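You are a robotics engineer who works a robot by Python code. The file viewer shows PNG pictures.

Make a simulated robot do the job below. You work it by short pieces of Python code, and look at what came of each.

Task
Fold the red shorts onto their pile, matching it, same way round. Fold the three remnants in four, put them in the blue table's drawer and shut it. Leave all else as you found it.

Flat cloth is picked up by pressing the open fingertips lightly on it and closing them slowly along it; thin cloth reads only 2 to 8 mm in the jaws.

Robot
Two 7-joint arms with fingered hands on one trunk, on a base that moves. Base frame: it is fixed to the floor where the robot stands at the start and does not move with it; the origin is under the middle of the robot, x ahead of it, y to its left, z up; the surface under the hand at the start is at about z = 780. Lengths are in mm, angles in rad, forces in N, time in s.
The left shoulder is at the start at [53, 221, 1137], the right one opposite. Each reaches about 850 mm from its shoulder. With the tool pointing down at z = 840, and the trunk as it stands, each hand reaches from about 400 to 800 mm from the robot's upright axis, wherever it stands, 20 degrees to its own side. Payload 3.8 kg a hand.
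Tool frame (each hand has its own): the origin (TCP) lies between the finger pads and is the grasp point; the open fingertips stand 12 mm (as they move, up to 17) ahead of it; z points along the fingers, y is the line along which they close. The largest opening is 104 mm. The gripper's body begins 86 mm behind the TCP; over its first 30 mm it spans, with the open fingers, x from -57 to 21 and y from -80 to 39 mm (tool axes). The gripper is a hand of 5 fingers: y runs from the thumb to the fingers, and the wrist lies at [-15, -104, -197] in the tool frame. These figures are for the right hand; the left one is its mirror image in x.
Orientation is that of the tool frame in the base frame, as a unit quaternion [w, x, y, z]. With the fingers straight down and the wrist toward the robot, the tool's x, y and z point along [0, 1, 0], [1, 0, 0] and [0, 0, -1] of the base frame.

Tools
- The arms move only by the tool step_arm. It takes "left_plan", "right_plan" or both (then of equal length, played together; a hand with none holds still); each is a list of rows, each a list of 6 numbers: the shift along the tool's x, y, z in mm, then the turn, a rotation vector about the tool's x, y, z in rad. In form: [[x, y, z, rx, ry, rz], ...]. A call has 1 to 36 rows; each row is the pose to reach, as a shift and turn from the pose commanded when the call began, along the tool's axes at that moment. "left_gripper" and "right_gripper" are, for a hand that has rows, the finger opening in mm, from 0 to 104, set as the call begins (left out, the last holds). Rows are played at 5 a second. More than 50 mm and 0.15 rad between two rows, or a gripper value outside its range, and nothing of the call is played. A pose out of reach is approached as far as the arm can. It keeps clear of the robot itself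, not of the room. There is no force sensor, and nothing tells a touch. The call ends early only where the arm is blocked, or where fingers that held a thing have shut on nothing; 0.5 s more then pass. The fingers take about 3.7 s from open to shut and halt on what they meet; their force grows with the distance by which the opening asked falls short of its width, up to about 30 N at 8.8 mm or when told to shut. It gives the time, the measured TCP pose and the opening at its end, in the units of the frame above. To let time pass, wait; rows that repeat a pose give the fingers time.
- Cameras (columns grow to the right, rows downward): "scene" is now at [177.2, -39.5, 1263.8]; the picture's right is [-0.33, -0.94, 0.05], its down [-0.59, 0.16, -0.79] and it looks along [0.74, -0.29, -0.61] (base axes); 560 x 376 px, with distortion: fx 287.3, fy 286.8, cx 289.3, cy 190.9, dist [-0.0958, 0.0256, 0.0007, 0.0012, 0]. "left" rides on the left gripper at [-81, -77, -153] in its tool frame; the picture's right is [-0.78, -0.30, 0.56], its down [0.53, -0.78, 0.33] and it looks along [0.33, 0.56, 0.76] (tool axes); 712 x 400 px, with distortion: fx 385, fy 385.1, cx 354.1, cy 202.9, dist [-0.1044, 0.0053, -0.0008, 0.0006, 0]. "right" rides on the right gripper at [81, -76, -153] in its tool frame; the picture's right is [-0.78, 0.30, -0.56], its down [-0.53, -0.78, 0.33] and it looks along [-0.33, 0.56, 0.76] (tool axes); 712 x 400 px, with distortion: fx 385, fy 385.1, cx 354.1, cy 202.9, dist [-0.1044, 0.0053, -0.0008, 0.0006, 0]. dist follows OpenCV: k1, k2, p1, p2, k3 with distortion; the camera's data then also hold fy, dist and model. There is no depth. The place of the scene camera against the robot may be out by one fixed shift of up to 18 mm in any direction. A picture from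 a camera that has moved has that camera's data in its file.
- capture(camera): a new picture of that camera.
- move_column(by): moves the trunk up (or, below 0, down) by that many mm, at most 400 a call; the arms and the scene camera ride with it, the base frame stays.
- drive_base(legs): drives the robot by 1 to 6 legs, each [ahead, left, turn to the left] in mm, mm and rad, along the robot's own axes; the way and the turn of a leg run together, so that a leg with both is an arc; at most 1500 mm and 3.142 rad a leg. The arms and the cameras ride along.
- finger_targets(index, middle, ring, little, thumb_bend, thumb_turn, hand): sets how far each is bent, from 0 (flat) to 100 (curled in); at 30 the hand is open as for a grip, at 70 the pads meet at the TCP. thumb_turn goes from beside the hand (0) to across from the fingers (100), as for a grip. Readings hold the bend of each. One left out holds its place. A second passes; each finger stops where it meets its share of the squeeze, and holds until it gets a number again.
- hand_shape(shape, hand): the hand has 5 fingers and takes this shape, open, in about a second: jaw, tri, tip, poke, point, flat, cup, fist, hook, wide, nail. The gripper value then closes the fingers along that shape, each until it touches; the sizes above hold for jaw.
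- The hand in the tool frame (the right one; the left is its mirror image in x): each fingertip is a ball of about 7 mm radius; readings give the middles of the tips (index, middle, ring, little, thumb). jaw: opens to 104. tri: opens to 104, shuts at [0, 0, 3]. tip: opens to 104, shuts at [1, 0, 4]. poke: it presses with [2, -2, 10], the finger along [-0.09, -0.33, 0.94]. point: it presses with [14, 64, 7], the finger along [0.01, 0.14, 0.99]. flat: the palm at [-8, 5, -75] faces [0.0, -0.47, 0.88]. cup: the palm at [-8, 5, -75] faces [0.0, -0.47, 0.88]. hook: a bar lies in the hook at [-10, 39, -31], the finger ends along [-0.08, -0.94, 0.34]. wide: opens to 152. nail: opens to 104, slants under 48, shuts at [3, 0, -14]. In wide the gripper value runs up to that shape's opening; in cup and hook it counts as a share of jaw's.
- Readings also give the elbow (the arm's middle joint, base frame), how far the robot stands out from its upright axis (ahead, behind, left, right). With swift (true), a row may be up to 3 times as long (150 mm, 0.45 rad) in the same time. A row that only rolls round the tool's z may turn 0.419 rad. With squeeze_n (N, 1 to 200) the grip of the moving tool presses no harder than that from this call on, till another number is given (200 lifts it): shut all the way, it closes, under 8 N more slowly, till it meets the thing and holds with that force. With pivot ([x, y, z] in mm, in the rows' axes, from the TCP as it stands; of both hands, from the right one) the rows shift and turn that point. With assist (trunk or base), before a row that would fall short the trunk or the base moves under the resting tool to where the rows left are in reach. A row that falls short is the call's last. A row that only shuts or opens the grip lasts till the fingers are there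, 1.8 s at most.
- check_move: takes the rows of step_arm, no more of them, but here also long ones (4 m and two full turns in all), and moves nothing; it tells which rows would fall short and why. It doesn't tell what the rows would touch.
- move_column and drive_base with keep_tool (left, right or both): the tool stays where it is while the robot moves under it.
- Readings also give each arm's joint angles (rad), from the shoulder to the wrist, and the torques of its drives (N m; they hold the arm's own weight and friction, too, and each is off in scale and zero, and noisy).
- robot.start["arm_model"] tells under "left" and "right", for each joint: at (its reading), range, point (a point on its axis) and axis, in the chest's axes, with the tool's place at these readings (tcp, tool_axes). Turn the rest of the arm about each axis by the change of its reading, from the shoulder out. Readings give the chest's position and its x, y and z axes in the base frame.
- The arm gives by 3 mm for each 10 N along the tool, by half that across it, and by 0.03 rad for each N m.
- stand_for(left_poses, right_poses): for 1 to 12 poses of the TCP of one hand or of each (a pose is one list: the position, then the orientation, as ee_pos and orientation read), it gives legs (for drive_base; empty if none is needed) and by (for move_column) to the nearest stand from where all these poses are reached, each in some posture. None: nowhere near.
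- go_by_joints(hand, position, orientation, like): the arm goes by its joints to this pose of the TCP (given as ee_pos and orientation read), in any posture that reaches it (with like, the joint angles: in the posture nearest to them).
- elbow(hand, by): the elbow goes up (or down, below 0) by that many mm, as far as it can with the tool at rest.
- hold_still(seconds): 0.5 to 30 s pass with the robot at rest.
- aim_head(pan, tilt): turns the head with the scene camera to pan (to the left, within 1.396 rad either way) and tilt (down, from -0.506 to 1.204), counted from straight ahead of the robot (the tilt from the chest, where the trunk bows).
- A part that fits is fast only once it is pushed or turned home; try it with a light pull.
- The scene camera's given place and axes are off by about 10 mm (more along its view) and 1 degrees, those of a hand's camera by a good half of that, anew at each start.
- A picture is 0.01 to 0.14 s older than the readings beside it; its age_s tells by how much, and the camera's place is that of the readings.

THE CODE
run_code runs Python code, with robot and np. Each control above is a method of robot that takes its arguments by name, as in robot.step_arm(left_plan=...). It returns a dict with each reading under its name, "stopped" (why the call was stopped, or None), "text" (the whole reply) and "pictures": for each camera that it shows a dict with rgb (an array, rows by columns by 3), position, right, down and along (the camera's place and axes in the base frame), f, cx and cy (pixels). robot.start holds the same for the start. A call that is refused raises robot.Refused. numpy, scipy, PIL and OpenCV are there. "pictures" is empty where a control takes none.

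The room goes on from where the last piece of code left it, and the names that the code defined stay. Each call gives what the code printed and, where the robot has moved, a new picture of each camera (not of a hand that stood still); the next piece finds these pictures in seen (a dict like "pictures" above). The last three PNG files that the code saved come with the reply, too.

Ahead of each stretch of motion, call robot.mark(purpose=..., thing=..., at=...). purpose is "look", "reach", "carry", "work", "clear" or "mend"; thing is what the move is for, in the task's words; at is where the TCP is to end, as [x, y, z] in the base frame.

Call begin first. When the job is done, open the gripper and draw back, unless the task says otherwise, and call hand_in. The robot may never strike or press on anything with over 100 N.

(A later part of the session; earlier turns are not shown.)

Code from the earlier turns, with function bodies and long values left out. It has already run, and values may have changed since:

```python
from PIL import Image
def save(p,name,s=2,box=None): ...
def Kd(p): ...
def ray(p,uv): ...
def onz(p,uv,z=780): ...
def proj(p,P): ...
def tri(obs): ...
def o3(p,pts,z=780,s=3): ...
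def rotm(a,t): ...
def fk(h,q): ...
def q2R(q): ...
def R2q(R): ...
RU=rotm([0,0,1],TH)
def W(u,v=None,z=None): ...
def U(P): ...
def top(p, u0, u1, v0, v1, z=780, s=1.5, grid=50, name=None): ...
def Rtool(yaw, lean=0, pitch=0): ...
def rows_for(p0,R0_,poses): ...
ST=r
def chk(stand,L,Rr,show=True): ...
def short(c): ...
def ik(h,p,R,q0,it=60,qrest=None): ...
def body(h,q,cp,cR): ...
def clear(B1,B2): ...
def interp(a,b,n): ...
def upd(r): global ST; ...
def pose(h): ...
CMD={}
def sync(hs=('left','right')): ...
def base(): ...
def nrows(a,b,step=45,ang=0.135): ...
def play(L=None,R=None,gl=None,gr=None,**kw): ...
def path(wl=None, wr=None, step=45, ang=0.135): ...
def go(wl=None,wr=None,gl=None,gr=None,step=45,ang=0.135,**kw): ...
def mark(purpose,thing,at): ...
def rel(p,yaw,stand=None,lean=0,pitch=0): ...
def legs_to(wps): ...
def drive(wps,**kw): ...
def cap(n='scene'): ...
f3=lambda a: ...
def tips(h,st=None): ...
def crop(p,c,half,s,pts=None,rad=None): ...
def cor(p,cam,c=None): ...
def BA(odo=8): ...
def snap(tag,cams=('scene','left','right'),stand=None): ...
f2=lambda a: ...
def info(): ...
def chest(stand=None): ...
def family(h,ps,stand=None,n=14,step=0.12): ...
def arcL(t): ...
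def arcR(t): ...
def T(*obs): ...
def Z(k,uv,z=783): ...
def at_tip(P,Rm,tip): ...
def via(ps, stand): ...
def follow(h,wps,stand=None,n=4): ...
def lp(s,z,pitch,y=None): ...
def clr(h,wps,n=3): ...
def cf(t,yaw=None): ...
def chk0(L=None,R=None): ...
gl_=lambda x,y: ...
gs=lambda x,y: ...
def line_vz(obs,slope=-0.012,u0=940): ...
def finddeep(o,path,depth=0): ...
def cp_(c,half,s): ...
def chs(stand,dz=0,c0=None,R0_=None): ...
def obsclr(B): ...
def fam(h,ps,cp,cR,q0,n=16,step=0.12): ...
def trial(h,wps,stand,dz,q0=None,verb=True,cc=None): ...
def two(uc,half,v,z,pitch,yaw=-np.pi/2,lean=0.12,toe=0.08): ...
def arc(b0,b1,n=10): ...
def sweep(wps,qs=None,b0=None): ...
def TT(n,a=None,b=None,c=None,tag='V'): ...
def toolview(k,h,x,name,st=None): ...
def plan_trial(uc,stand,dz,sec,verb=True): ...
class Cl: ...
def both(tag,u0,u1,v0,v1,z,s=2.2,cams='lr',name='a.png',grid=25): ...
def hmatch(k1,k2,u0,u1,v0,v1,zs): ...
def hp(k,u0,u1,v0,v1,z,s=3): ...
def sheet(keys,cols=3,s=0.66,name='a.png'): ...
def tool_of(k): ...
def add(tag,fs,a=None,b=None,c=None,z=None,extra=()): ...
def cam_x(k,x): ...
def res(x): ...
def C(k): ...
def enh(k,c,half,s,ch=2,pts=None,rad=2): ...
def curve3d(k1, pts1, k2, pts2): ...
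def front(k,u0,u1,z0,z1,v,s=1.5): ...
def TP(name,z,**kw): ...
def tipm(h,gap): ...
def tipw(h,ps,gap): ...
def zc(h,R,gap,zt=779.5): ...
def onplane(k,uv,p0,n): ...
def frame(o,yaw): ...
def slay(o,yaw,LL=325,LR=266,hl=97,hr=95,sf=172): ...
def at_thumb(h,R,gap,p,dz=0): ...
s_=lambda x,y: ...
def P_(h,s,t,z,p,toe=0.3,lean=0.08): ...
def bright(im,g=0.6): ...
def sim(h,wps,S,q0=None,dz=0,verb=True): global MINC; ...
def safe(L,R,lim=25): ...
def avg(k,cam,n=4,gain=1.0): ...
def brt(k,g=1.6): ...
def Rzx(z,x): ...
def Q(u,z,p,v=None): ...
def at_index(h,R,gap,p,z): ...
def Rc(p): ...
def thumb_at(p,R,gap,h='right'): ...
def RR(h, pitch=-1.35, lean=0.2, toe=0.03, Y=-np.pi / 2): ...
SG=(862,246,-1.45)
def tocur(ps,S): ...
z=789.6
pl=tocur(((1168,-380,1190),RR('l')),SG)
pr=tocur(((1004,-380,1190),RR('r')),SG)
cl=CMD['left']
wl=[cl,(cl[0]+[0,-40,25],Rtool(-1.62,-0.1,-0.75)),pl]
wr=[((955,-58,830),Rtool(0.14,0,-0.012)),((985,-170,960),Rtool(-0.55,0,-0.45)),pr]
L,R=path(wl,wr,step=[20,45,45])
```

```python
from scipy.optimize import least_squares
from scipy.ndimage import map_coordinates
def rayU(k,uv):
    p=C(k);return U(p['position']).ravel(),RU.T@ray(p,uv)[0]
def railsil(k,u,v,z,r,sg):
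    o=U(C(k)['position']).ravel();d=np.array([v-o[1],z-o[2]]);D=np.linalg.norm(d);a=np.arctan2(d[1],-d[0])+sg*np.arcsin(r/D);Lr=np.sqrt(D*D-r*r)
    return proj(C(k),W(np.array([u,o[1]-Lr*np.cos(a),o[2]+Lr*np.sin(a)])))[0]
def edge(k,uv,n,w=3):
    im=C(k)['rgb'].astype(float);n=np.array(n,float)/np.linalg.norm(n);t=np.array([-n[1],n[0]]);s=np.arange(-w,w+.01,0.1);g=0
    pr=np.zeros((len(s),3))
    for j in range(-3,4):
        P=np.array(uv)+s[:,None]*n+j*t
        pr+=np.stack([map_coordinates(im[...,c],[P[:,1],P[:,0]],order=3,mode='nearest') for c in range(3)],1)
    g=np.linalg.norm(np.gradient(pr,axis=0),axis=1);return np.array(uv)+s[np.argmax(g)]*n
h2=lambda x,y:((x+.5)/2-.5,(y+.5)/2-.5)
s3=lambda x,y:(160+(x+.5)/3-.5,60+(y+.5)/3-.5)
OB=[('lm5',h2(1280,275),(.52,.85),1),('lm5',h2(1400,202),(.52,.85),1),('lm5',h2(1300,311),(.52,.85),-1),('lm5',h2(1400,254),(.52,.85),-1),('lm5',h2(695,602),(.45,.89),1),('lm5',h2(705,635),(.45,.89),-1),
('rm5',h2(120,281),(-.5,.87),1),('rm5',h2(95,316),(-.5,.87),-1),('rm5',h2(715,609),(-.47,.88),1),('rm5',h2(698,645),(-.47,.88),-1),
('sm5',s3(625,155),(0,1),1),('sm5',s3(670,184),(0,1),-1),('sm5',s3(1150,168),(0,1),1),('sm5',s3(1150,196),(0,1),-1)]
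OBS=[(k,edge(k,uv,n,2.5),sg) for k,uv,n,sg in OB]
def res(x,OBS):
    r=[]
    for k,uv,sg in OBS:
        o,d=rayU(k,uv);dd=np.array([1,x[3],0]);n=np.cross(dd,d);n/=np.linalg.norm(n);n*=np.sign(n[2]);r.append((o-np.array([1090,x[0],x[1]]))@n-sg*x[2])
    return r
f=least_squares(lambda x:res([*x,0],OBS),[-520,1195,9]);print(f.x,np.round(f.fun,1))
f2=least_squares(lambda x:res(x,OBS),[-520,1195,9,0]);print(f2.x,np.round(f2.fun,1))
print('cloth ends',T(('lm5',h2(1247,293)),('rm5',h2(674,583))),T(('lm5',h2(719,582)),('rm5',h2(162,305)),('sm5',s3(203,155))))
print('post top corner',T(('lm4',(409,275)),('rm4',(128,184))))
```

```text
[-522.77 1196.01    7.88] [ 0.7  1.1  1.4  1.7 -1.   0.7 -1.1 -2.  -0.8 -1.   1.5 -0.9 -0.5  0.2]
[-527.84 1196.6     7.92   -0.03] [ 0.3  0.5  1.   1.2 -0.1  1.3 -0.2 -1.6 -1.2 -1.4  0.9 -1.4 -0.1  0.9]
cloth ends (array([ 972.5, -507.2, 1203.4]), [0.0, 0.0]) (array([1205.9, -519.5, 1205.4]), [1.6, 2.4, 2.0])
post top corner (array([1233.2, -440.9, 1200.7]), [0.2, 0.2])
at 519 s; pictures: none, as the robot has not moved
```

```python
sync()
PT=-1.65
def rail_wp(uc,half,v,z,pitch=PT,lean=0.2): return (np.array([uc+half,v,z],float),RR('l',pitch,lean)),(np.array([uc-half,v,z],float),RR('r',pitch,lean))
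a,b=rail_wp(1090,85,-482,1196)
print(np.round(tipw('left',a,38)),np.round(tipw('right',b,38)))
L,R=path([a],[b],step=30);print(len(L))
a2,b2=rail_wp(1090,85,-528,1196)
sim('left',[a,a2],None);sim('right',[b,b2],None)
safe(L+[a2],R+[b2])
mark('reach','green remnant',b2[0])
play(L,R,gl=38,gr=38)
snap('m6')
save(C('sm6'),'s.png',3,(160,60,560,260));save(C('lm6'),'l.png',2);save(C('rm6'),'r.png',2)
```

```text
[[1169. -483. 1223.]
 [1186. -486. 1223.]
 [1203. -486. 1223.]
 [1219. -476. 1223.]
 [1174. -487. 1170.]] [[1011. -483. 1223.]
 [ 994. -486. 1223.]
 [ 977. -486. 1223.]
 [ 961. -476. 1223.]
 [1006. -487. 1170.]]
4
  l [1175. -482. 1196.] e 0 elb [1277.   22. 1028.] wall 29 lever 73 axis 396 low 956 [ 1.17  0.66 -0.81  1.24  1.08  0.53 -0.06]
  l [1175. -528. 1196.] e 0 elb [1243.  -18. 1056.] wall 63 lever 127 axis 388 low 984 [ 1.34  0.52 -0.95  0.9   0.96  0.62  0.13]
  r [1005. -482. 1196.] e 0 elb [ 675. -125. 1098.] wall 292 lever 522 axis 346 low 1018 [ 1.58  0.13 -1.55  1.11 -0.99 -1.13  2.1 ]
  r [1005. -528. 1196.] e 0 elb [ 717. -119. 1105.] wall 292 lever 562 axis 324 low 1018 [ 1.61 -0.01 -1.57  0.76 -1.05 -1.02  2.3 ]
left wall,lever,err [14. 26.  0.]
Traceback (most recent call last):
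  File "code257", line 9, in <module>
    safe(L+[a2],R+[b2])
    ~~~~^^^^^^^^^^^^^^^
  File "code199", line 15, in safe
    sim('left',L,None,verb=False);print('left wall,lever,err',np.round(MINC));assert min(MINC[:2])>lim
                                                                                     ^^^^^^^^^^^^^^^^^
AssertionError
at 519 s; pictures: none, as the robot has not moved
```

```python
print(np.round(ST['left_joint angles'],2),U(ST['left_elbow']))
for pt,ln in [(-1.5,0.2),(-1.5,0.1),(-1.65,0.1),(-1.65,0.0),(-1.4,0.15)]:
    print(pt,ln)
    ws=[(np.array([1175,v,1196.]),RR('l',pt,ln)) for v in (-430,-482,-528)]
    sim('left',ws,None)
print('turn late')
sim('left',[(np.array([1175,-482,1196.]),RR('l',-1.35,0.15)),(np.array([1175,-500,1196.]),RR('l',-1.65,0.15)),(np.array([1175,-528,1196.]),RR('l',-1.65,0.15))],None)
```

```text
[ 0.66  0.33  0.05  1.88  0.94 -0.43 -0.41] [1202.95   70.55  911.  ]
-1.5 0.2
  l [1175. -430. 1196.] e 0 elb [1298.   70.  995.] wall 8 lever 21 axis 394 low 923 [ 0.91  0.75 -0.5   1.61  1.4   0.2  -0.47]
  l [1175. -482. 1196.] e 0 elb [1287.   31. 1031.] wall 19 lever 60 axis 401 low 959 [ 1.16  0.71 -0.75  1.34  1.21  0.3  -0.19]
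  l [1175. -528. 1196.] e 0 elb [1263.   -6. 1063.] wall 43 lever 109 axis 398 low 991 [ 1.36  0.61 -0.96  1.04  1.07  0.41  0.04]
-1.5 0.1
  l [1175. -430. 1196.] e 0 elb [1210.   50.  930.] wall 96 lever 108 axis 324 low 858 [ 0.76  0.36 -0.11  1.66  1.04 -0.08 -0.56]
  l [1175. -482. 1196.] e 0 elb [1241.   23.  980.] wall 65 lever 92 axis 364 low 908 [ 0.98  0.49 -0.39  1.39  1.12  0.13 -0.46]
  l [1175. -528. 1196.] e 0 elb [1241.   -8. 1029.] wall 65 lever 115 axis 381 low 957 [ 1.21  0.5  -0.67  1.11  1.06  0.29 -0.23]
-1.65 0.1
  l [1175. -430. 1196.] e 0 elb [1267.   61.  966.] wall 39 lever 51 axis 370 low 894 [ 0.84  0.61 -0.43  1.57  1.17  0.35 -0.44]
  l [1175. -482. 1196.] e 0 elb [1256.   21.  999.] wall 50 lever 83 axis 378 low 927 [ 1.05  0.57 -0.61  1.29  1.06  0.44 -0.27]
  l [1175. -528. 1196.] e 0 elb [1232.  -16. 1035.] wall 74 lever 127 axis 378 low 963 [ 1.25  0.47 -0.77  0.97  0.96  0.54 -0.08]
-1.65 0.0
  l [1175. -430. 1196.] e 0 elb [1214.   53.  930.] wall 92 lever 104 axis 326 low 858 [ 0.76  0.39 -0.22  1.6   0.99  0.22 -0.55]
  l [1175. -482. 1196.] e 0 elb [1220.   17.  969.] wall 86 lever 112 axis 349 low 897 [ 0.96  0.41 -0.39  1.33  0.95  0.34 -0.42]
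  l [1175. -528. 1196.] e 0 elb [1210.  -17. 1011.] wall 96 lever 140 axis 361 low 939 [ 1.16  0.37 -0.56  1.02  0.89  0.47 -0.26]
-1.4 0.15
  l [1175. -430. 1196.] e 0 elb [1202.   43.  932.] wall 98 lever 117 axis 321 low 860 [ 0.78  0.32 -0.04  1.67  0.98 -0.28 -0.5 ]
  l [1175. -482. 1196.] e 0 elb [1230.   18.  976.] wall 76 lever 102 axis 357 low 904 [ 0.97  0.44 -0.27  1.42  1.24 -0.09 -0.62]
  l [1175. -528. 1196.] e 0 elb [1263.   -2. 1053.] wall 43 lever 104 axis 396 low 981 [ 1.3   0.6  -0.82  1.14  1.28  0.21 -0.28]
turn late
  l [1175. -482. 1196.] e 0 elb [1206.   10.  967.] wall 98 lever 125 axis 342 low 895 [ 0.96  0.33 -0.14  1.43  1.07 -0.24 -0.57]
  l [1175. -500. 1196.] e 0 elb [1265.    7. 1034.] wall 41 lever 91 axis 393 low 962 [ 1.22  0.61 -0.86  1.15  1.13  0.55 -0.13]
  l [1175. -528. 1196.] e 0 elb [1243.  -16. 1052.] wall 63 lever 124 axis 388 low 980 [ 1.33  0.52 -0.94  0.94  1.05  0.61 -0.01]
at 519 s; pictures: none, as the robot has not moved
```

```python
def rail_wp(uc,half,v,z,pitch=PT,ll=0.03,lr=0.28): return (np.array([uc+half,v,z],float),RR('l',pitch,ll)),(np.array([uc-half,v,z],float),RR('r',pitch,lr))
a0,b0=rail_wp(1090,87,-415,1193,-1.4)
a,b=rail_wp(1090,87,-482,1196)
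L,R=path([a0,a],[b0,b],step=30);print(len(L))
a2,b2=rail_wp(1090,87,-528,1196)
sim('left',[a0,a,a2],None);sim('right',[b0,b,b2],None)
safe(L+[a2],R+[b2])
mark('reach','green remnant',b2[0])
play(L,R,gl=38,gr=38)
snap('m6')
save(C('sm6'),'s.png',3,(160,60,560,260));save(C('lm6'),'l.png',2);save(C('rm6'),'r.png',2)
```

```text
5
  l [1177. -415. 1193.] e 0 elb [1151.   43.  911.] wall 122 lever 160 axis 278 low 839 [ 0.72  0.13  0.07  1.79  0.65 -0.36 -0.42]
  l [1177. -482. 1196.] e 0 elb [1224.   17.  972.] wall 82 lever 108 axis 353 low 900 [ 0.96  0.43 -0.4   1.32  0.88  0.34 -0.31]
  l [1177. -528. 1196.] e 0 elb [1212.  -17. 1013.] wall 94 lever 138 axis 363 low 941 [ 1.16  0.38 -0.56  1.01  0.82  0.47 -0.16]
  r [1003. -415. 1193.] e 0 elb [ 614. -124. 1103.] wall 312 lever 471 axis 377 low 1031 [ 1.59  0.34 -1.46  1.61 -0.62 -1.12  1.73]
  r [1003. -482. 1196.] e 0 elb [ 661. -125. 1096.] wall 308 lever 528 axis 353 low 1018 [ 1.57  0.18 -1.53  1.14 -1.05 -1.06  2.18]
  r [1003. -528. 1196.] e 0 elb [ 702. -122. 1104.] wall 308 lever 567 axis 332 low 1018 [ 1.6   0.04 -1.56  0.81 -1.12 -0.97  2.38]
left wall,lever,err [ 84. 110.   0.]
left at [1177.5 -482.1 1196.2] err [ 0.5 -0.1  0.2] rot 0.004 gap 37.0 elbow [1218.   16.  969.]
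right at [1003.5 -482.1 1196.6] err [ 0.5 -0.1  0.6] rot 0.005 gap 38.6 elbow [ 662. -125. 1094.]
at 520 s; pictures: scene, right, left, s.png, l.png, r.png
```

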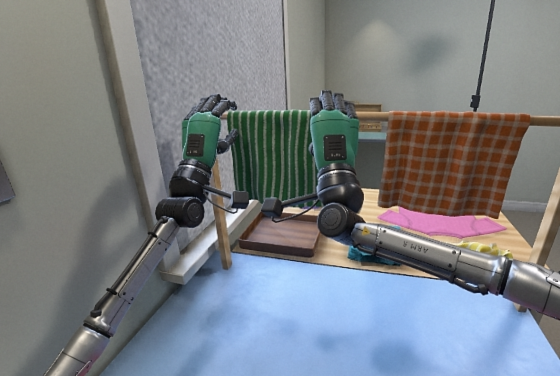

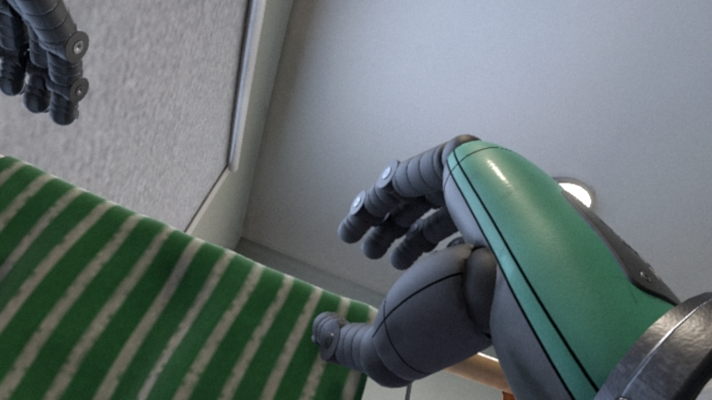

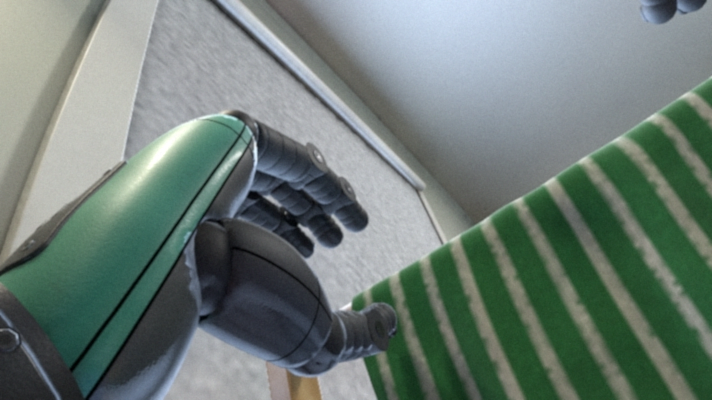

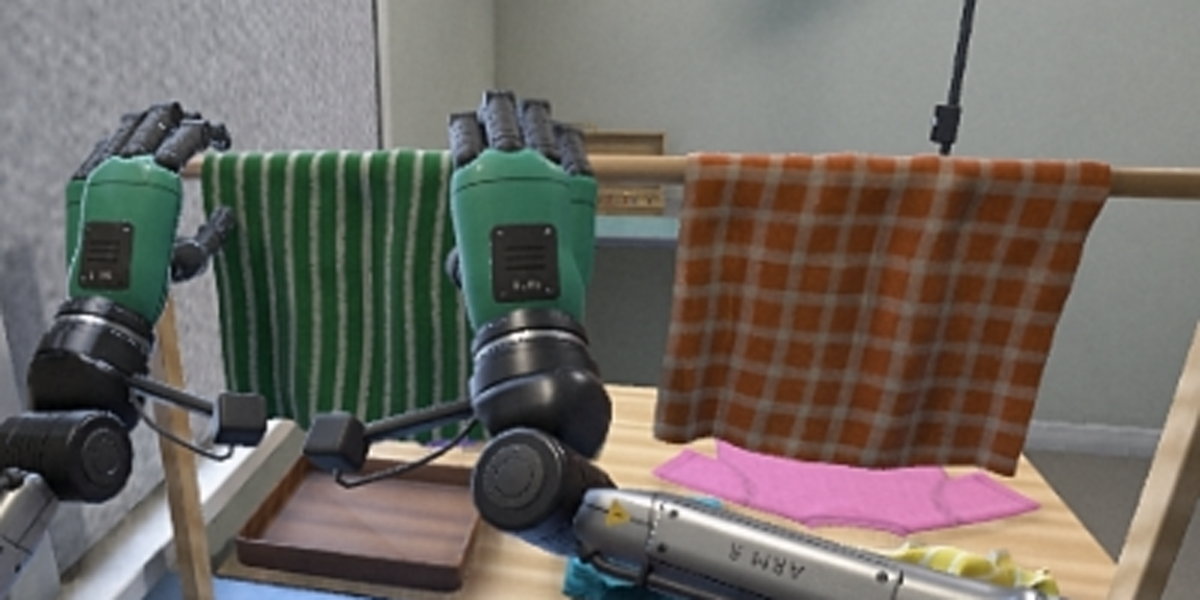

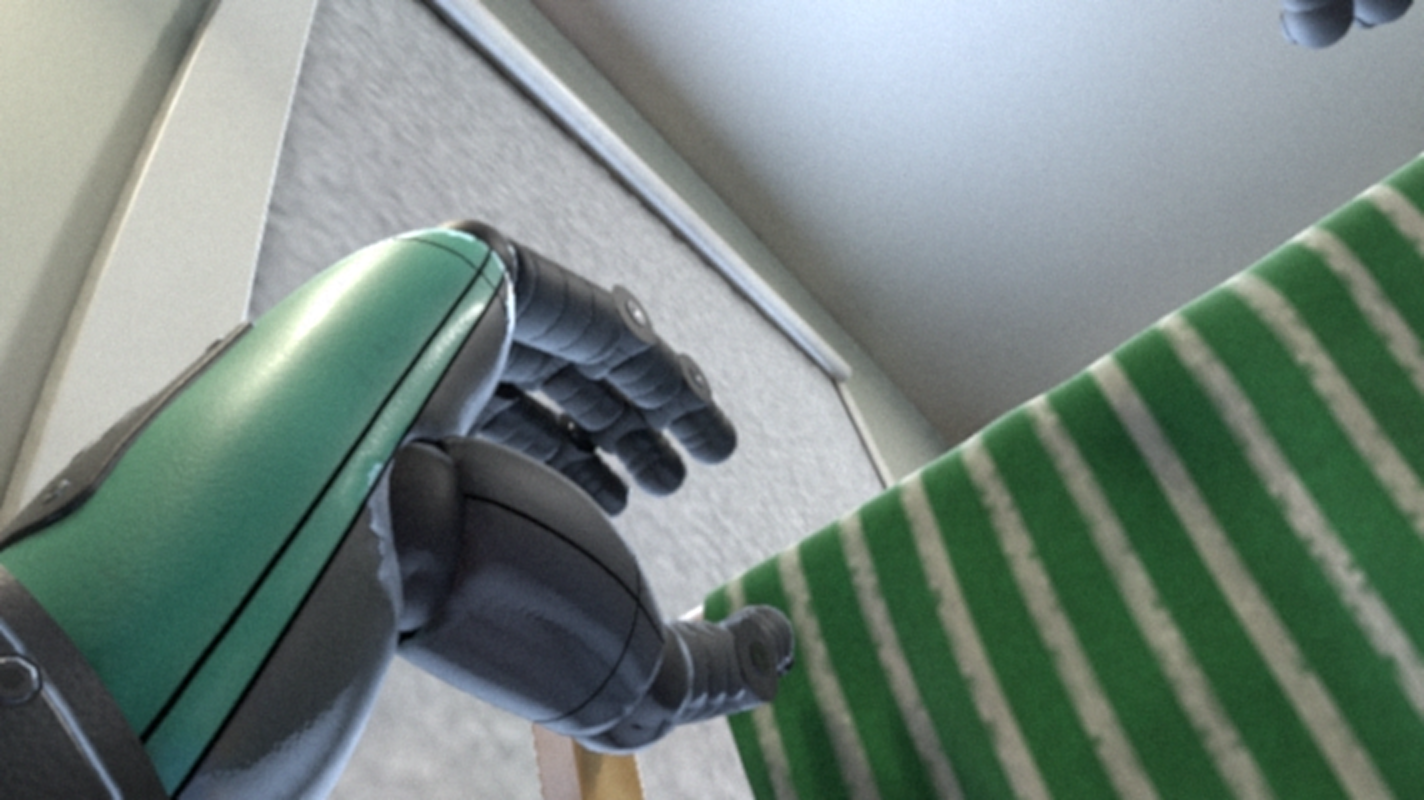

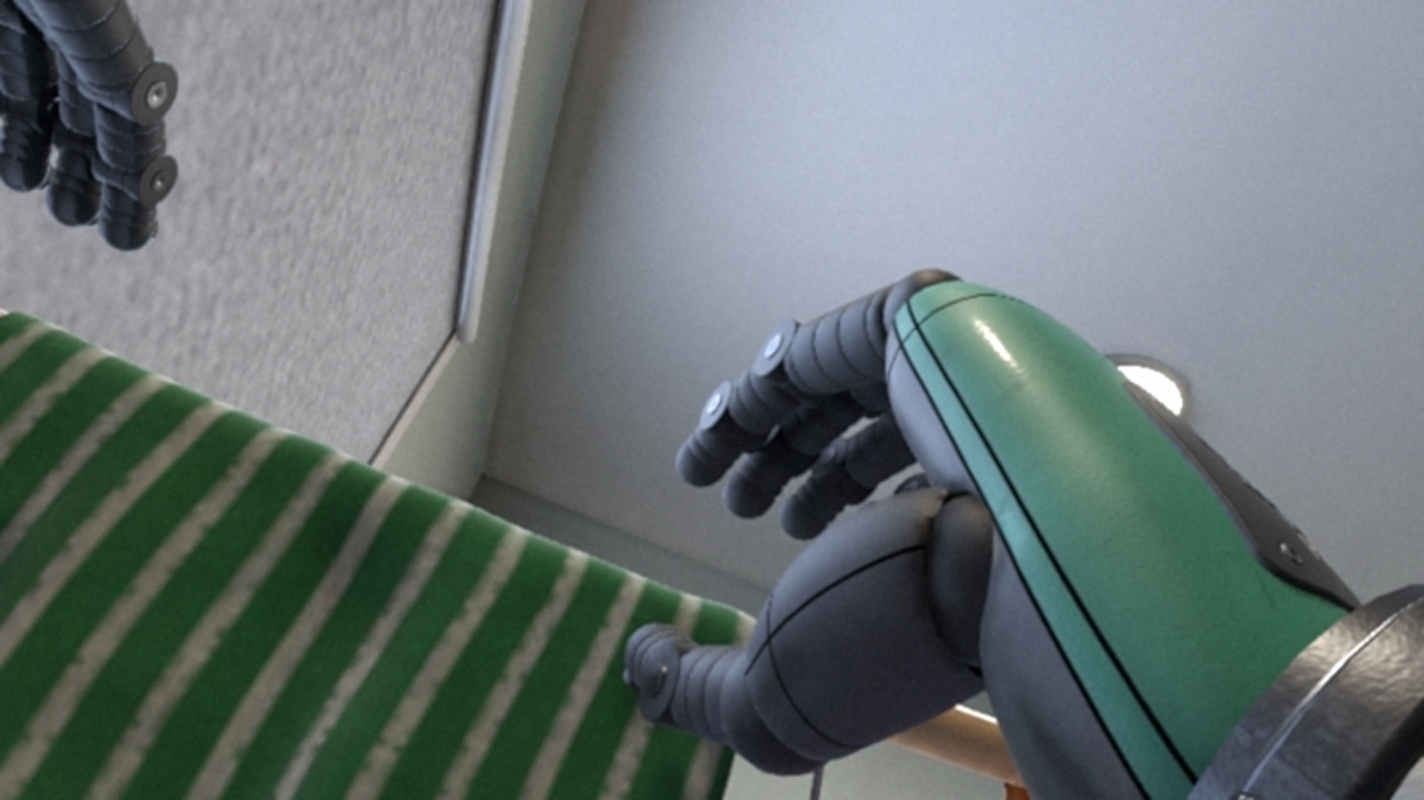

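```python
def silobs(k,us,v=-523,z=1196,r=10,w=7):
    o=[]
    for u in us:
        p=railsil(k,u,v,z,r,1);q=railsil(k,u+5,v,z,r,1);t=(q-p)/np.linalg.norm(q-p);n=np.array([-t[1],t[0]])
        e=edge(k,p,n,w);oo,d=rayU(k,e);nn=np.cross([1,0,0],d);nn/=np.linalg.norm(nn);nn*=np.sign(nn[2])
        off=(oo-np.array([u,v,z]))@nn
        o.append((nn,off));print(k,u,np.round(e),'n',np.round(nn[1:],2),'tangent offset %.1f'%off)
    return o
for k,us in [('lm5',(1190,1170,1150,1100,1010)),('lm6',(1190,1170,1150,1100,1040)),('rm5',(1170,1100,1030,1010,990)),('rm6',(1150,1100,1030,1010,990)),('sm6',(1190,1170,1150,1100,1070))]:
    silobs(k,us,w=3 if k[0]=='s' else 8)
print('bare rail right',[ (lambda oo,d:np.round((oo-np.array([0,-523,1196]))@(lambda n:n/np.linalg.norm(n)*np.sign(n[2]))(np.cross([1,0,0],d)),1))(*rayU('rm6',edge('rm6',uv,(-.4,.9),2.5))) for uv in (h2(978,711),h2(950,761))])
```

```text
lm5 1190 [375. 283.] n [0.19 0.98] tangent offset 10.5
lm5 1170 [397. 272.] n [0.19 0.98] tangent offset 10.1
lm5 1150 [418. 261.] n [0.19 0.98] tangent offset 10.3
lm5 1100 [473. 230.] n [0.19 0.98] tangent offset 10.5
lm5 1010 [572. 171.] n [0.2  0.98] tangent offset 13.3
lm6 1190 [373. 286.] n [0.47 0.88] tangent offset 7.6
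lm6 1170 [403. 269.] n [0.47 0.88] tangent offset 7.6
lm6 1150 [434. 251.] n [0.47 0.88] tangent offset 7.8
lm6 1100 [518. 198.] n [0.47 0.88] tangent offset 9.4
lm6 1040 [630. 131.] n [0.47 0.88] tangent offset 8.7
rm5 1170 [120. 174.] n [0.17 0.99] tangent offset 8.4
rm5 1100 [198. 215.] n [0.17 0.98] tangent offset 10.5
rm5 1030 [274. 256.] n [0.18 0.98] tangent offset 11.0
rm5 1010 [295. 268.] n [0.17 0.98] tangent offset 10.9
rm5 990 [315. 280.] n [0.17 0.99] tangent offset 9.8
rm6 1150 [ 91. 191.] n [0.42 0.91] tangent offset 5.7
rm6 1100 [172. 228.] n [0.42 0.91] tangent offset 5.6
rm6 1030 [288. 274.] n [0.43 0.9 ] tangent offset 7.1
rm6 1010 [320. 288.] n [0.43 0.9 ] tangent offset 7.2
rm6 990 [352. 299.] n [0.43 0.9 ] tangent offset 8.1
sm6 1190 [236. 112.] n [-0.13  0.99] tangent offset 8.7
sm6 1170 [244. 112.] n [-0.13  0.99] tangent offset 8.7
sm6 1150 [253. 111.] n [-0.13  0.99] tangent offset 9.0
sm6 1100 [275. 111.] n [-0.13  0.99] tangent offset 9.8
sm6 1070 [289. 111.] n [-0.13  0.99] tangent offset 10.0
bare rail right [np.float64(6.5), np.float64(-10.5)]
at 520 s; pictures: none, as the robot has not moved
```

```python
SP={'lm5':[(735,575),(781,552),(820,530),(861,507),(902,485),(944,463),(983,440),(1024,415),(1064,393),(1106,369),(1147,346),(1189,322),(1228,297)],
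'lm6':[(735,585),(788,551),(849,518),(910,477),(972,441),(1036,400),(1102,360),(1170,318),(1238,277),(1308,232),(1378,187)],
'rm5':[(185,317),(225,340),(265,365),(308,389),(347,411),(391,433),(430,454),(472,474),(510,496),(550,518),(588,539),(625,557),(662,574)],
'rm6':[(40,324),(97,350),(158,380),(218,406),(277,430),(335,457),(395,481),(458,505),(518,531),(576,554),(636,577),(693,599),(748,618)]}
for v0 in (-519,-523,-527,-531):
    out={}
    for k,ps in SP.items():
        dv=3.5 if k[2]=='5' else 5.5
        out[k]=np.array([onplane(k,h2(*p),(0,v0+dv,0),np.array([0,1.,0])).ravel() for p in ps])
    print(v0,{k:(round(o[1,0],1),round(o[10,0],1),round(o[1,0]-o[10,0],1),round(o[:,2].mean(),1)) for k,o in out.items()})
```

```text
-519 {'lm5': (np.float64(1175.2), np.float64(1011.8), np.float64(163.4), np.float64(1206.0)), 'lm6': (np.float64(1174.0), np.float64(1011.4), np.float64(162.6), np.float64(1200.1)), 'rm5': (np.float64(1174.7), np.float64(1011.3), np.float64(163.4), np.float64(1203.8)), 'rm6': (np.float64(1171.2), np.float64(1012.1), np.float64(159.1), np.float64(1197.3))}
-523 {'lm5': (np.float64(1175.8), np.float64(1010.3), np.float64(165.5), np.float64(1206.7)), 'lm6': (np.float64(1175.6), np.float64(1009.2), np.float64(166.4), np.float64(1202.2)), 'rm5': (np.float64(1176.3), np.float64(1010.9), np.float64(165.4), np.float64(1204.5)), 'rm6': (np.float64(1173.9), np.float64(1011.5), np.float64(162.4), np.float64(1199.1))}
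-527 {'lm5': (np.float64(1176.5), np.float64(1008.8), np.float64(167.7), np.float64(1207.5)), 'lm6': (np.float64(1177.1), np.float64(1007.0), np.float64(170.1), np.float64(1204.3)), 'rm5': (np.float64(1177.9), np.float64(1010.4), np.float64(167.5), np.float64(1205.2)), 'rm6': (np.float64(1176.6), np.float64(1011.0), np.float64(165.6), np.float64(1201.0))}
-531 {'lm5': (np.float64(1177.2), np.float64(1007.4), np.float64(169.8), np.float64(1208.3)), 'lm6': (np.float64(1178.6), np.float64(1004.8), np.float64(173.8), np.float64(1206.5)), 'rm5': (np.float64(1179.5), np.float64(1009.9), np.float64(169.6), np.float64(1205.8)), 'rm6': (np.float64(1179.2), np.float64(1010.4), np.float64(168.8), np.float64(1202.8))}
at 520 s; pictures: none, as the robot has not moved
```

```python
aG=(np.array([1176,-528,1196.5]),RR('l',PT,0.03));bG=(np.array([1002,-532,1196.5]),RR('r',PT,0.28))
L,R=path([aG],[bG],step=14)
safe(L,R)
mark('reach','green remnant',bG[0])
play(L,R)
play([aG]*3,[bG]*3,gl=0,gr=0,squeeze_n=8)
info()
for h in('left','right'):print(np.round(tips(h),1))
snap('m7')
save(C('sm7'),'s.png',4,(160,70,420,230))
Image.fromarray(np.hstack([enh('lm7',(370,270),(110,110),4),enh('rm7',(340,270),(110,110),4)])).save('b.png')
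```

```text
left wall,lever,err [ 90. 119.   0.]
left at [1177.  -527.7 1196.6] err [1.  0.3 0.1] rot 0.005 gap 37.4 elbow [1209.  -17. 1009.]
right at [1002.  -532.3 1196.2] err [ 0.  -0.3 -0.3] rot 0.003 gap 38.6 elbow [ 705. -121. 1102.]
left at [1176.3 -524.  1200.5] err [0.3 4.  4. ] rot 0.009 gap 5.9 elbow [1210.  -17. 1009.]
right at [1001.5 -530.  1199.5] err [-0.5  2.   3. ] rot 0.006 gap 4.6 elbow [ 705. -121. 1103.]
left tq [14.77, 0.91, 3.67, 3.83, 0.11, -0.23, 0.07] bend [65.0, 66.0, 67.0, 71.0, 68.0, 100.0] tipz [1204.7 1204.9 1201.7 1196.6 1174. ]
right tq [16.29, -0.27, 4.26, 0.73, -0.1, -0.14, 0.1] bend [65.0, 66.0, 67.0, 69.0, 67.0, 100.0] tipz [1202.7 1203.6 1202.  1202.1 1173. ]
[[1232.8 -358.6 1211.7]
 [1250.8 -356.6 1211.9]
 [1266.  -352.  1208.7]
 [1278.6 -337.2 1203.6]
 [1239.  -359.7 1181. ]]
[[1074.9 -386.1 1209.7]
 [1058.1 -393.6 1210.6]
 [1040.  -397.3 1209. ]
 [1022.2 -388.9 1209.1]
 [1067.7 -388.7 1180. ]]
at 525 s; pictures: scene, right, left, s.png, b.png
```

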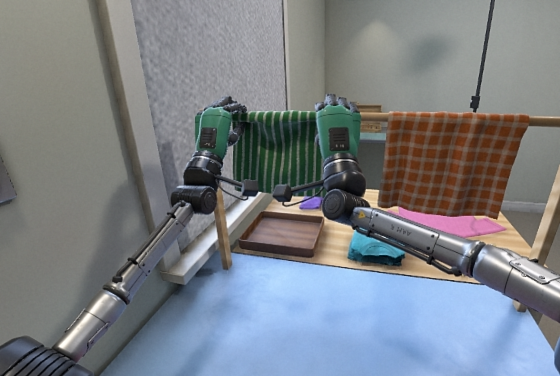

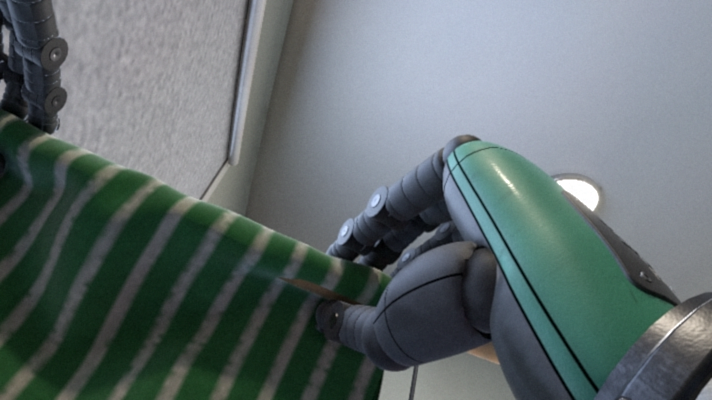

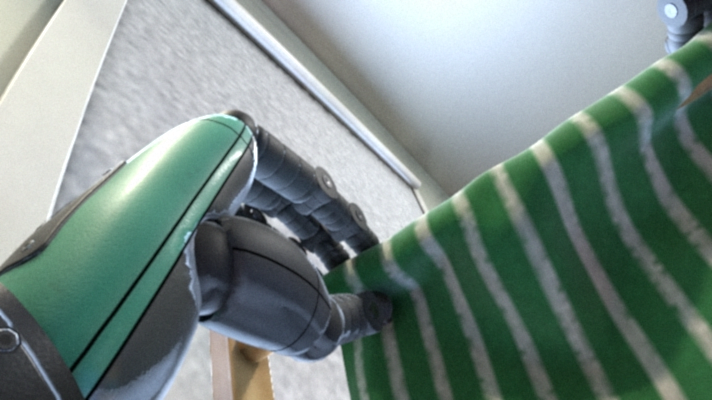

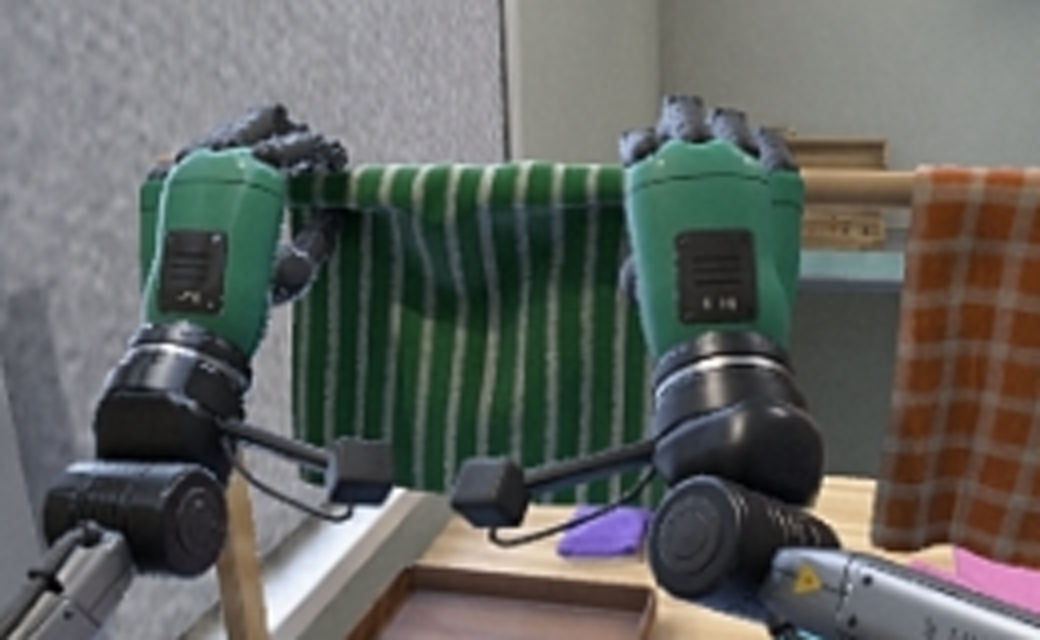

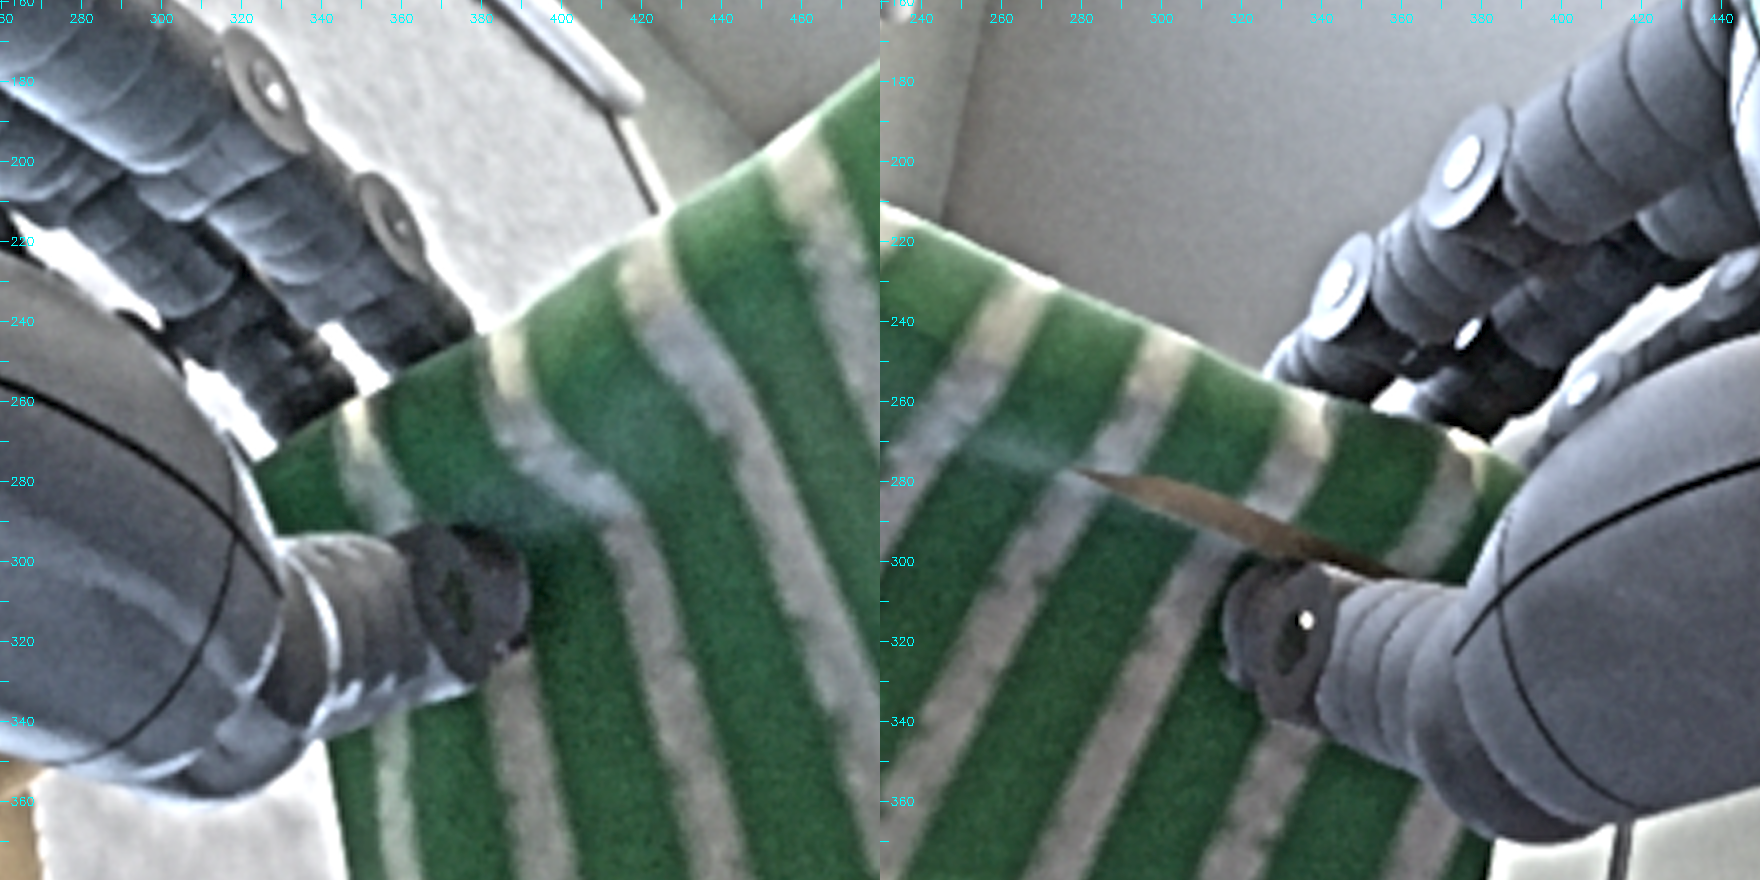

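```python
L=[(aG[0]+[0,3*i,min(i,4)*0.6],aG[1]) for i in range(1,11)]
R=[(bG[0]+[0,3*i,min(i,4)*0.5],bG[1]) for i in range(1,11)]
mark('work','green remnant',R[-1][0])
play(L,R)
info()
for h in('left','right'):print(np.round(U(tips(h)),1))
snap('m8')
save(C('sm8'),'s.png',4,(160,70,420,230))
Image.fromarray(np.hstack([enh('lm8',(370,270),(110,110),4),enh('rm8',(340,270),(110,110),4)])).save('b.png')
```

```text
left at [1177.3 -497.9 1199. ] err [1.3 0.1 0.1] rot 0.005 gap 1.0 elbow [1216.    4.  981.]
right at [1001.7 -502.5 1198.4] err [-0.3 -0.5 -0.1] rot 0.003 gap 0.0 elbow [ 675. -125. 1100.]
left tq [16.71, 0.66, 5.29, 5.69, -0.12, 0.68, 0.01] bend [70.0, 71.0, 71.0, 72.0, 68.0, 100.0] tipz [1196.6 1195.5 1191.4 1193.5 1184.3]
right tq [18.17, -0.43, 6.32, 1.05, -0.66, -0.47, 0.06] bend [70.0, 71.0, 71.0, 69.0, 68.0, 100.0] tipz [1195.6 1195.4 1192.7 1201.  1182.8]
[[1170.4 -501.4 1203.6]
 [1187.8 -500.2 1202.5]
 [1205.  -499.  1198.4]
 [1219.6 -487.3 1200.5]
 [1176.7 -500.6 1191.3]]
[[1008.5 -504.9 1202.6]
 [ 992.3 -509.3 1202.4]
 [ 975.6 -509.8 1199.7]
 [ 957.7 -501.1 1208. ]
 [1001.4 -506.1 1189.8]]
at 528 s; pictures: scene, right, left, s.png, b.png
```

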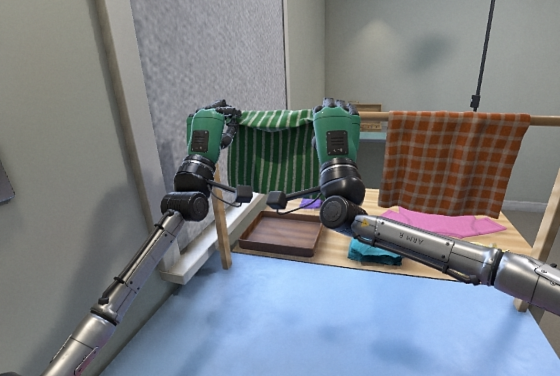

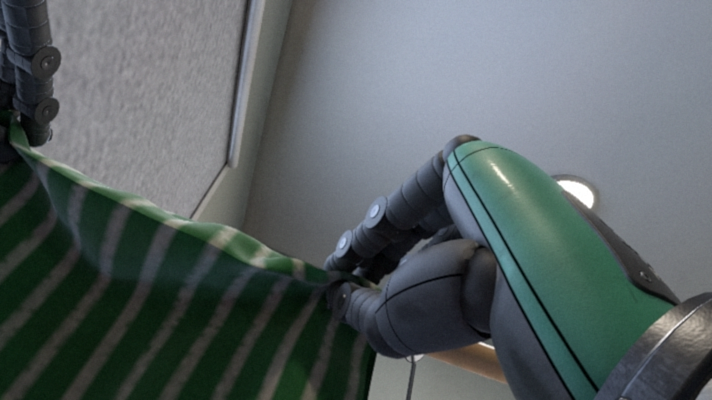

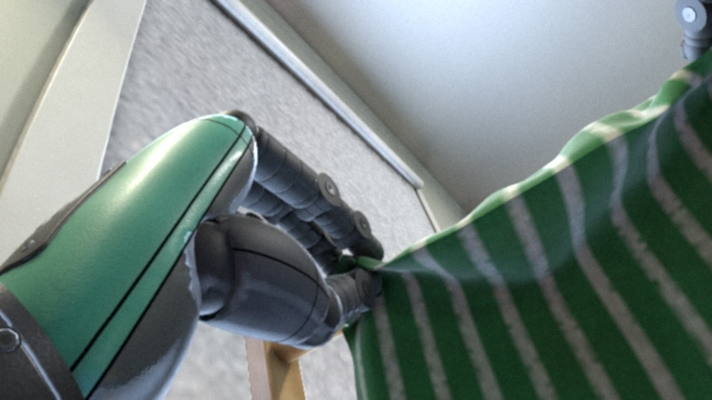

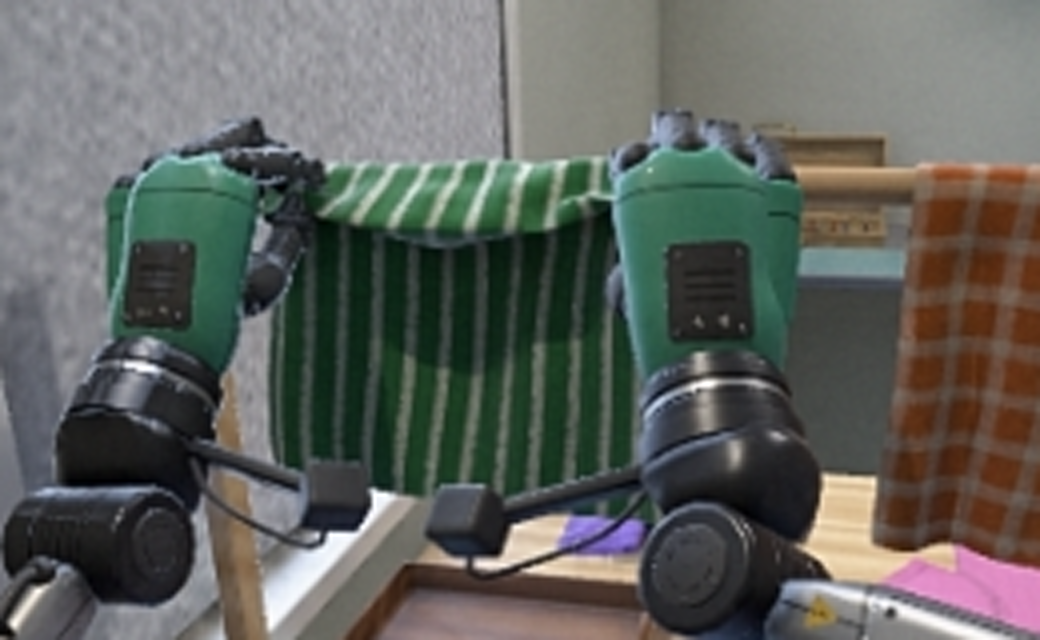

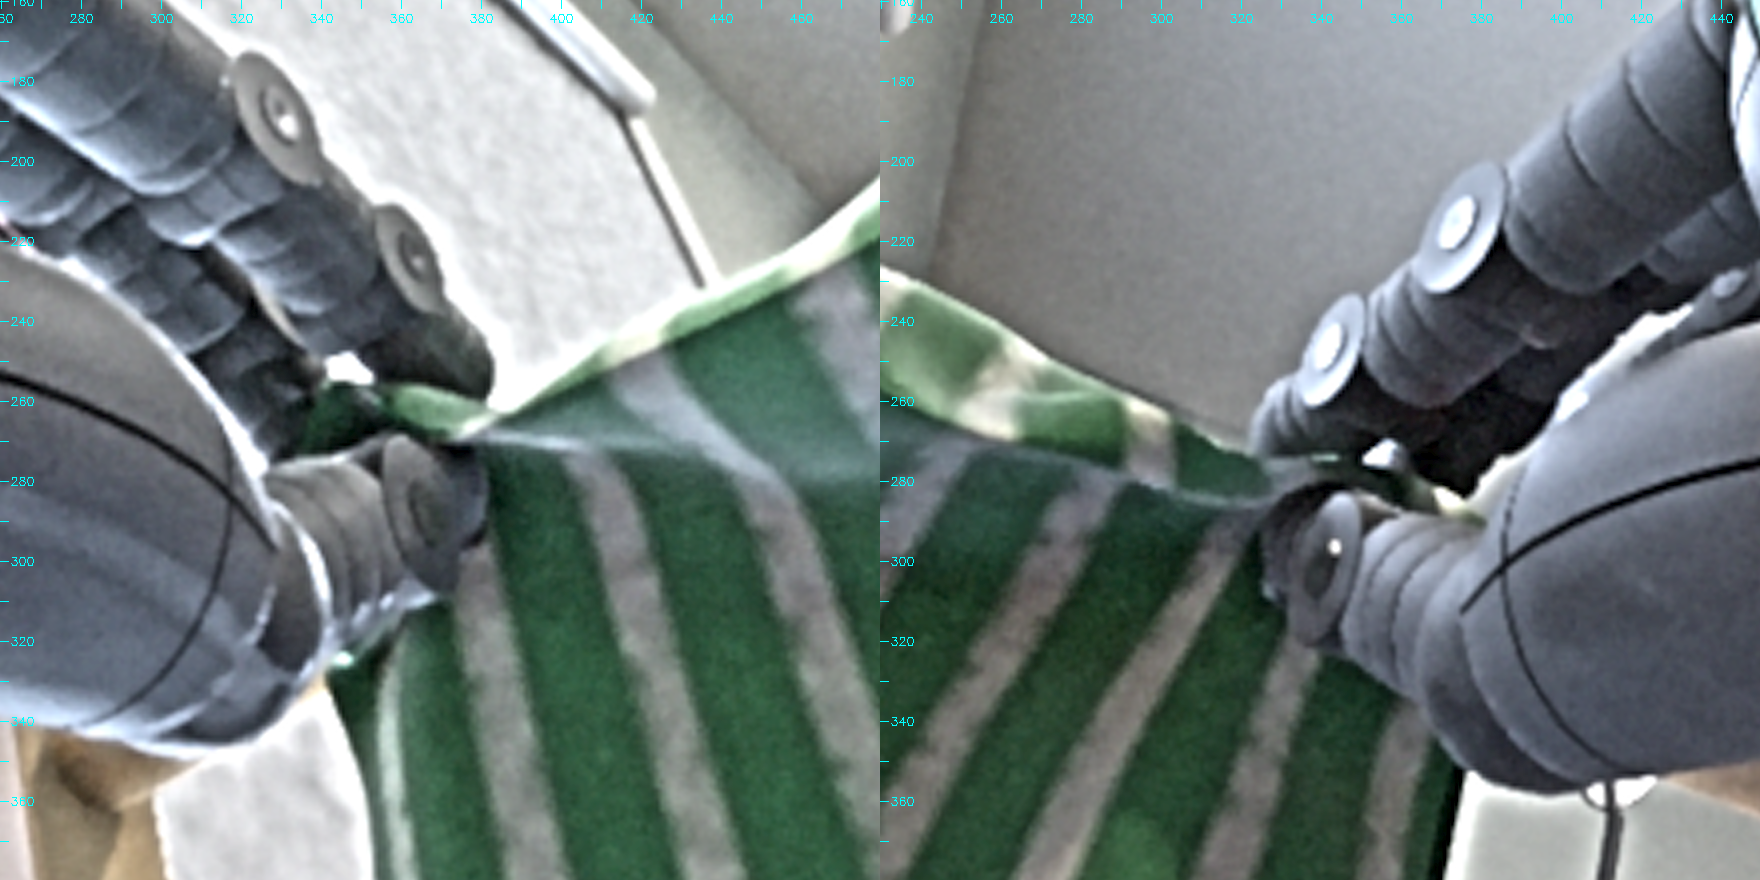

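```python
def pair(uc,v,z,pitch,half=87,ll=0.03,lr=0.28,dv=0): return (np.array([uc+half,v,z],float),RR('l',pitch,ll)),(np.array([uc-half,v-dv,z],float),RR('r',pitch,lr))
ws=[pair(1089,-470,1232,-1.55,dv=4),pair(1085,-425,1290,-1.3,ll=0.06,dv=2),pair(1080,-385,1322,-1.1,ll=0.1),pair(1076,-370,1290,-1.0,ll=0.14)]
wl=[w[0] for w in ws];wr=[w[1] for w in ws]
sim('left',wl,None);sim('right',wr,None)
L,R=path(wl,wr,step=[14,18,18,22]);print(len(L))
safe(L,R)
mark('carry','green remnant',wr[-1][0])
play(L,R,gl=0,gr=0,squeeze_n=12)
snap('m9')
save(C('sm9'),'s.png',3,(100,0,480,260))
save(C('lm9'),'l.png',2);save(C('rm9'),'r.png',2)
```

```text
l [1176. -470. 1232.] e 0 elb [1193.    9.  959.] wall 113 lever 137 axis 331 low 887 [ 0.93  0.28 -0.15  1.47  0.77 -0.01 -0.38]
  l [1172. -425. 1290.] e 0 elb [1144.  -21.  977.] wall 120 lever 176 axis 314 low 905 [ 1.04  0.08  0.1   1.71  0.47 -0.7  -0.28]
  l [1167. -385. 1322.] e 0 elb [1159.  -40. 1017.] wall 116 lever 177 axis 338 low 945 [ 1.19  0.12  0.11  1.78  0.42 -1.11 -0.16]
  l [1163. -370. 1290.] e 0 elb [1165.  -33. 1005.] wall 111 lever 171 axis 337 low 933 [ 1.14  0.14  0.12  1.84  0.47 -1.23 -0.16]
  r [1002. -474. 1232.] e 0 elb [ 645. -128. 1114.] wall 311 lever 527 axis 364 low 1042 [ 1.63  0.24 -1.45  1.28 -0.84 -0.98  1.97]
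  r [ 998. -427. 1290.] e 0 elb [ 619. -126. 1159.] wall 318 lever 521 axis 376 low 1087 [ 1.77  0.32 -1.33  1.55 -0.25 -1.03  1.49]
  r [ 993. -385. 1322.] e 0 elb [ 615. -121. 1197.] wall 324 lever 528 axis 367 low 1088 [ 1.9   0.33 -1.25  1.64  0.16 -1.17  1.25]
  r [ 989. -370. 1290.] e 0 elb [ 608. -121. 1191.] wall 328 lever 513 axis 352 low 1088 [ 1.88  0.36 -1.25  1.71  0.25 -1.25  1.23]
14
left wall,lever,err [ 93. 122.   0.]
left at [1163.8 -369.2 1289.8] err [ 0.8  0.8 -0.2] rot 0.002 gap 0.0 elbow [1209.  -16. 1009.]
right at [ 989.1 -369.9 1289.7] err [ 0.1  0.1 -0.3] rot 0.004 gap 0.0 elbow [ 608. -121. 1190.]
at 532 s; pictures: scene, right, left, s.png, l.png, r.png
```

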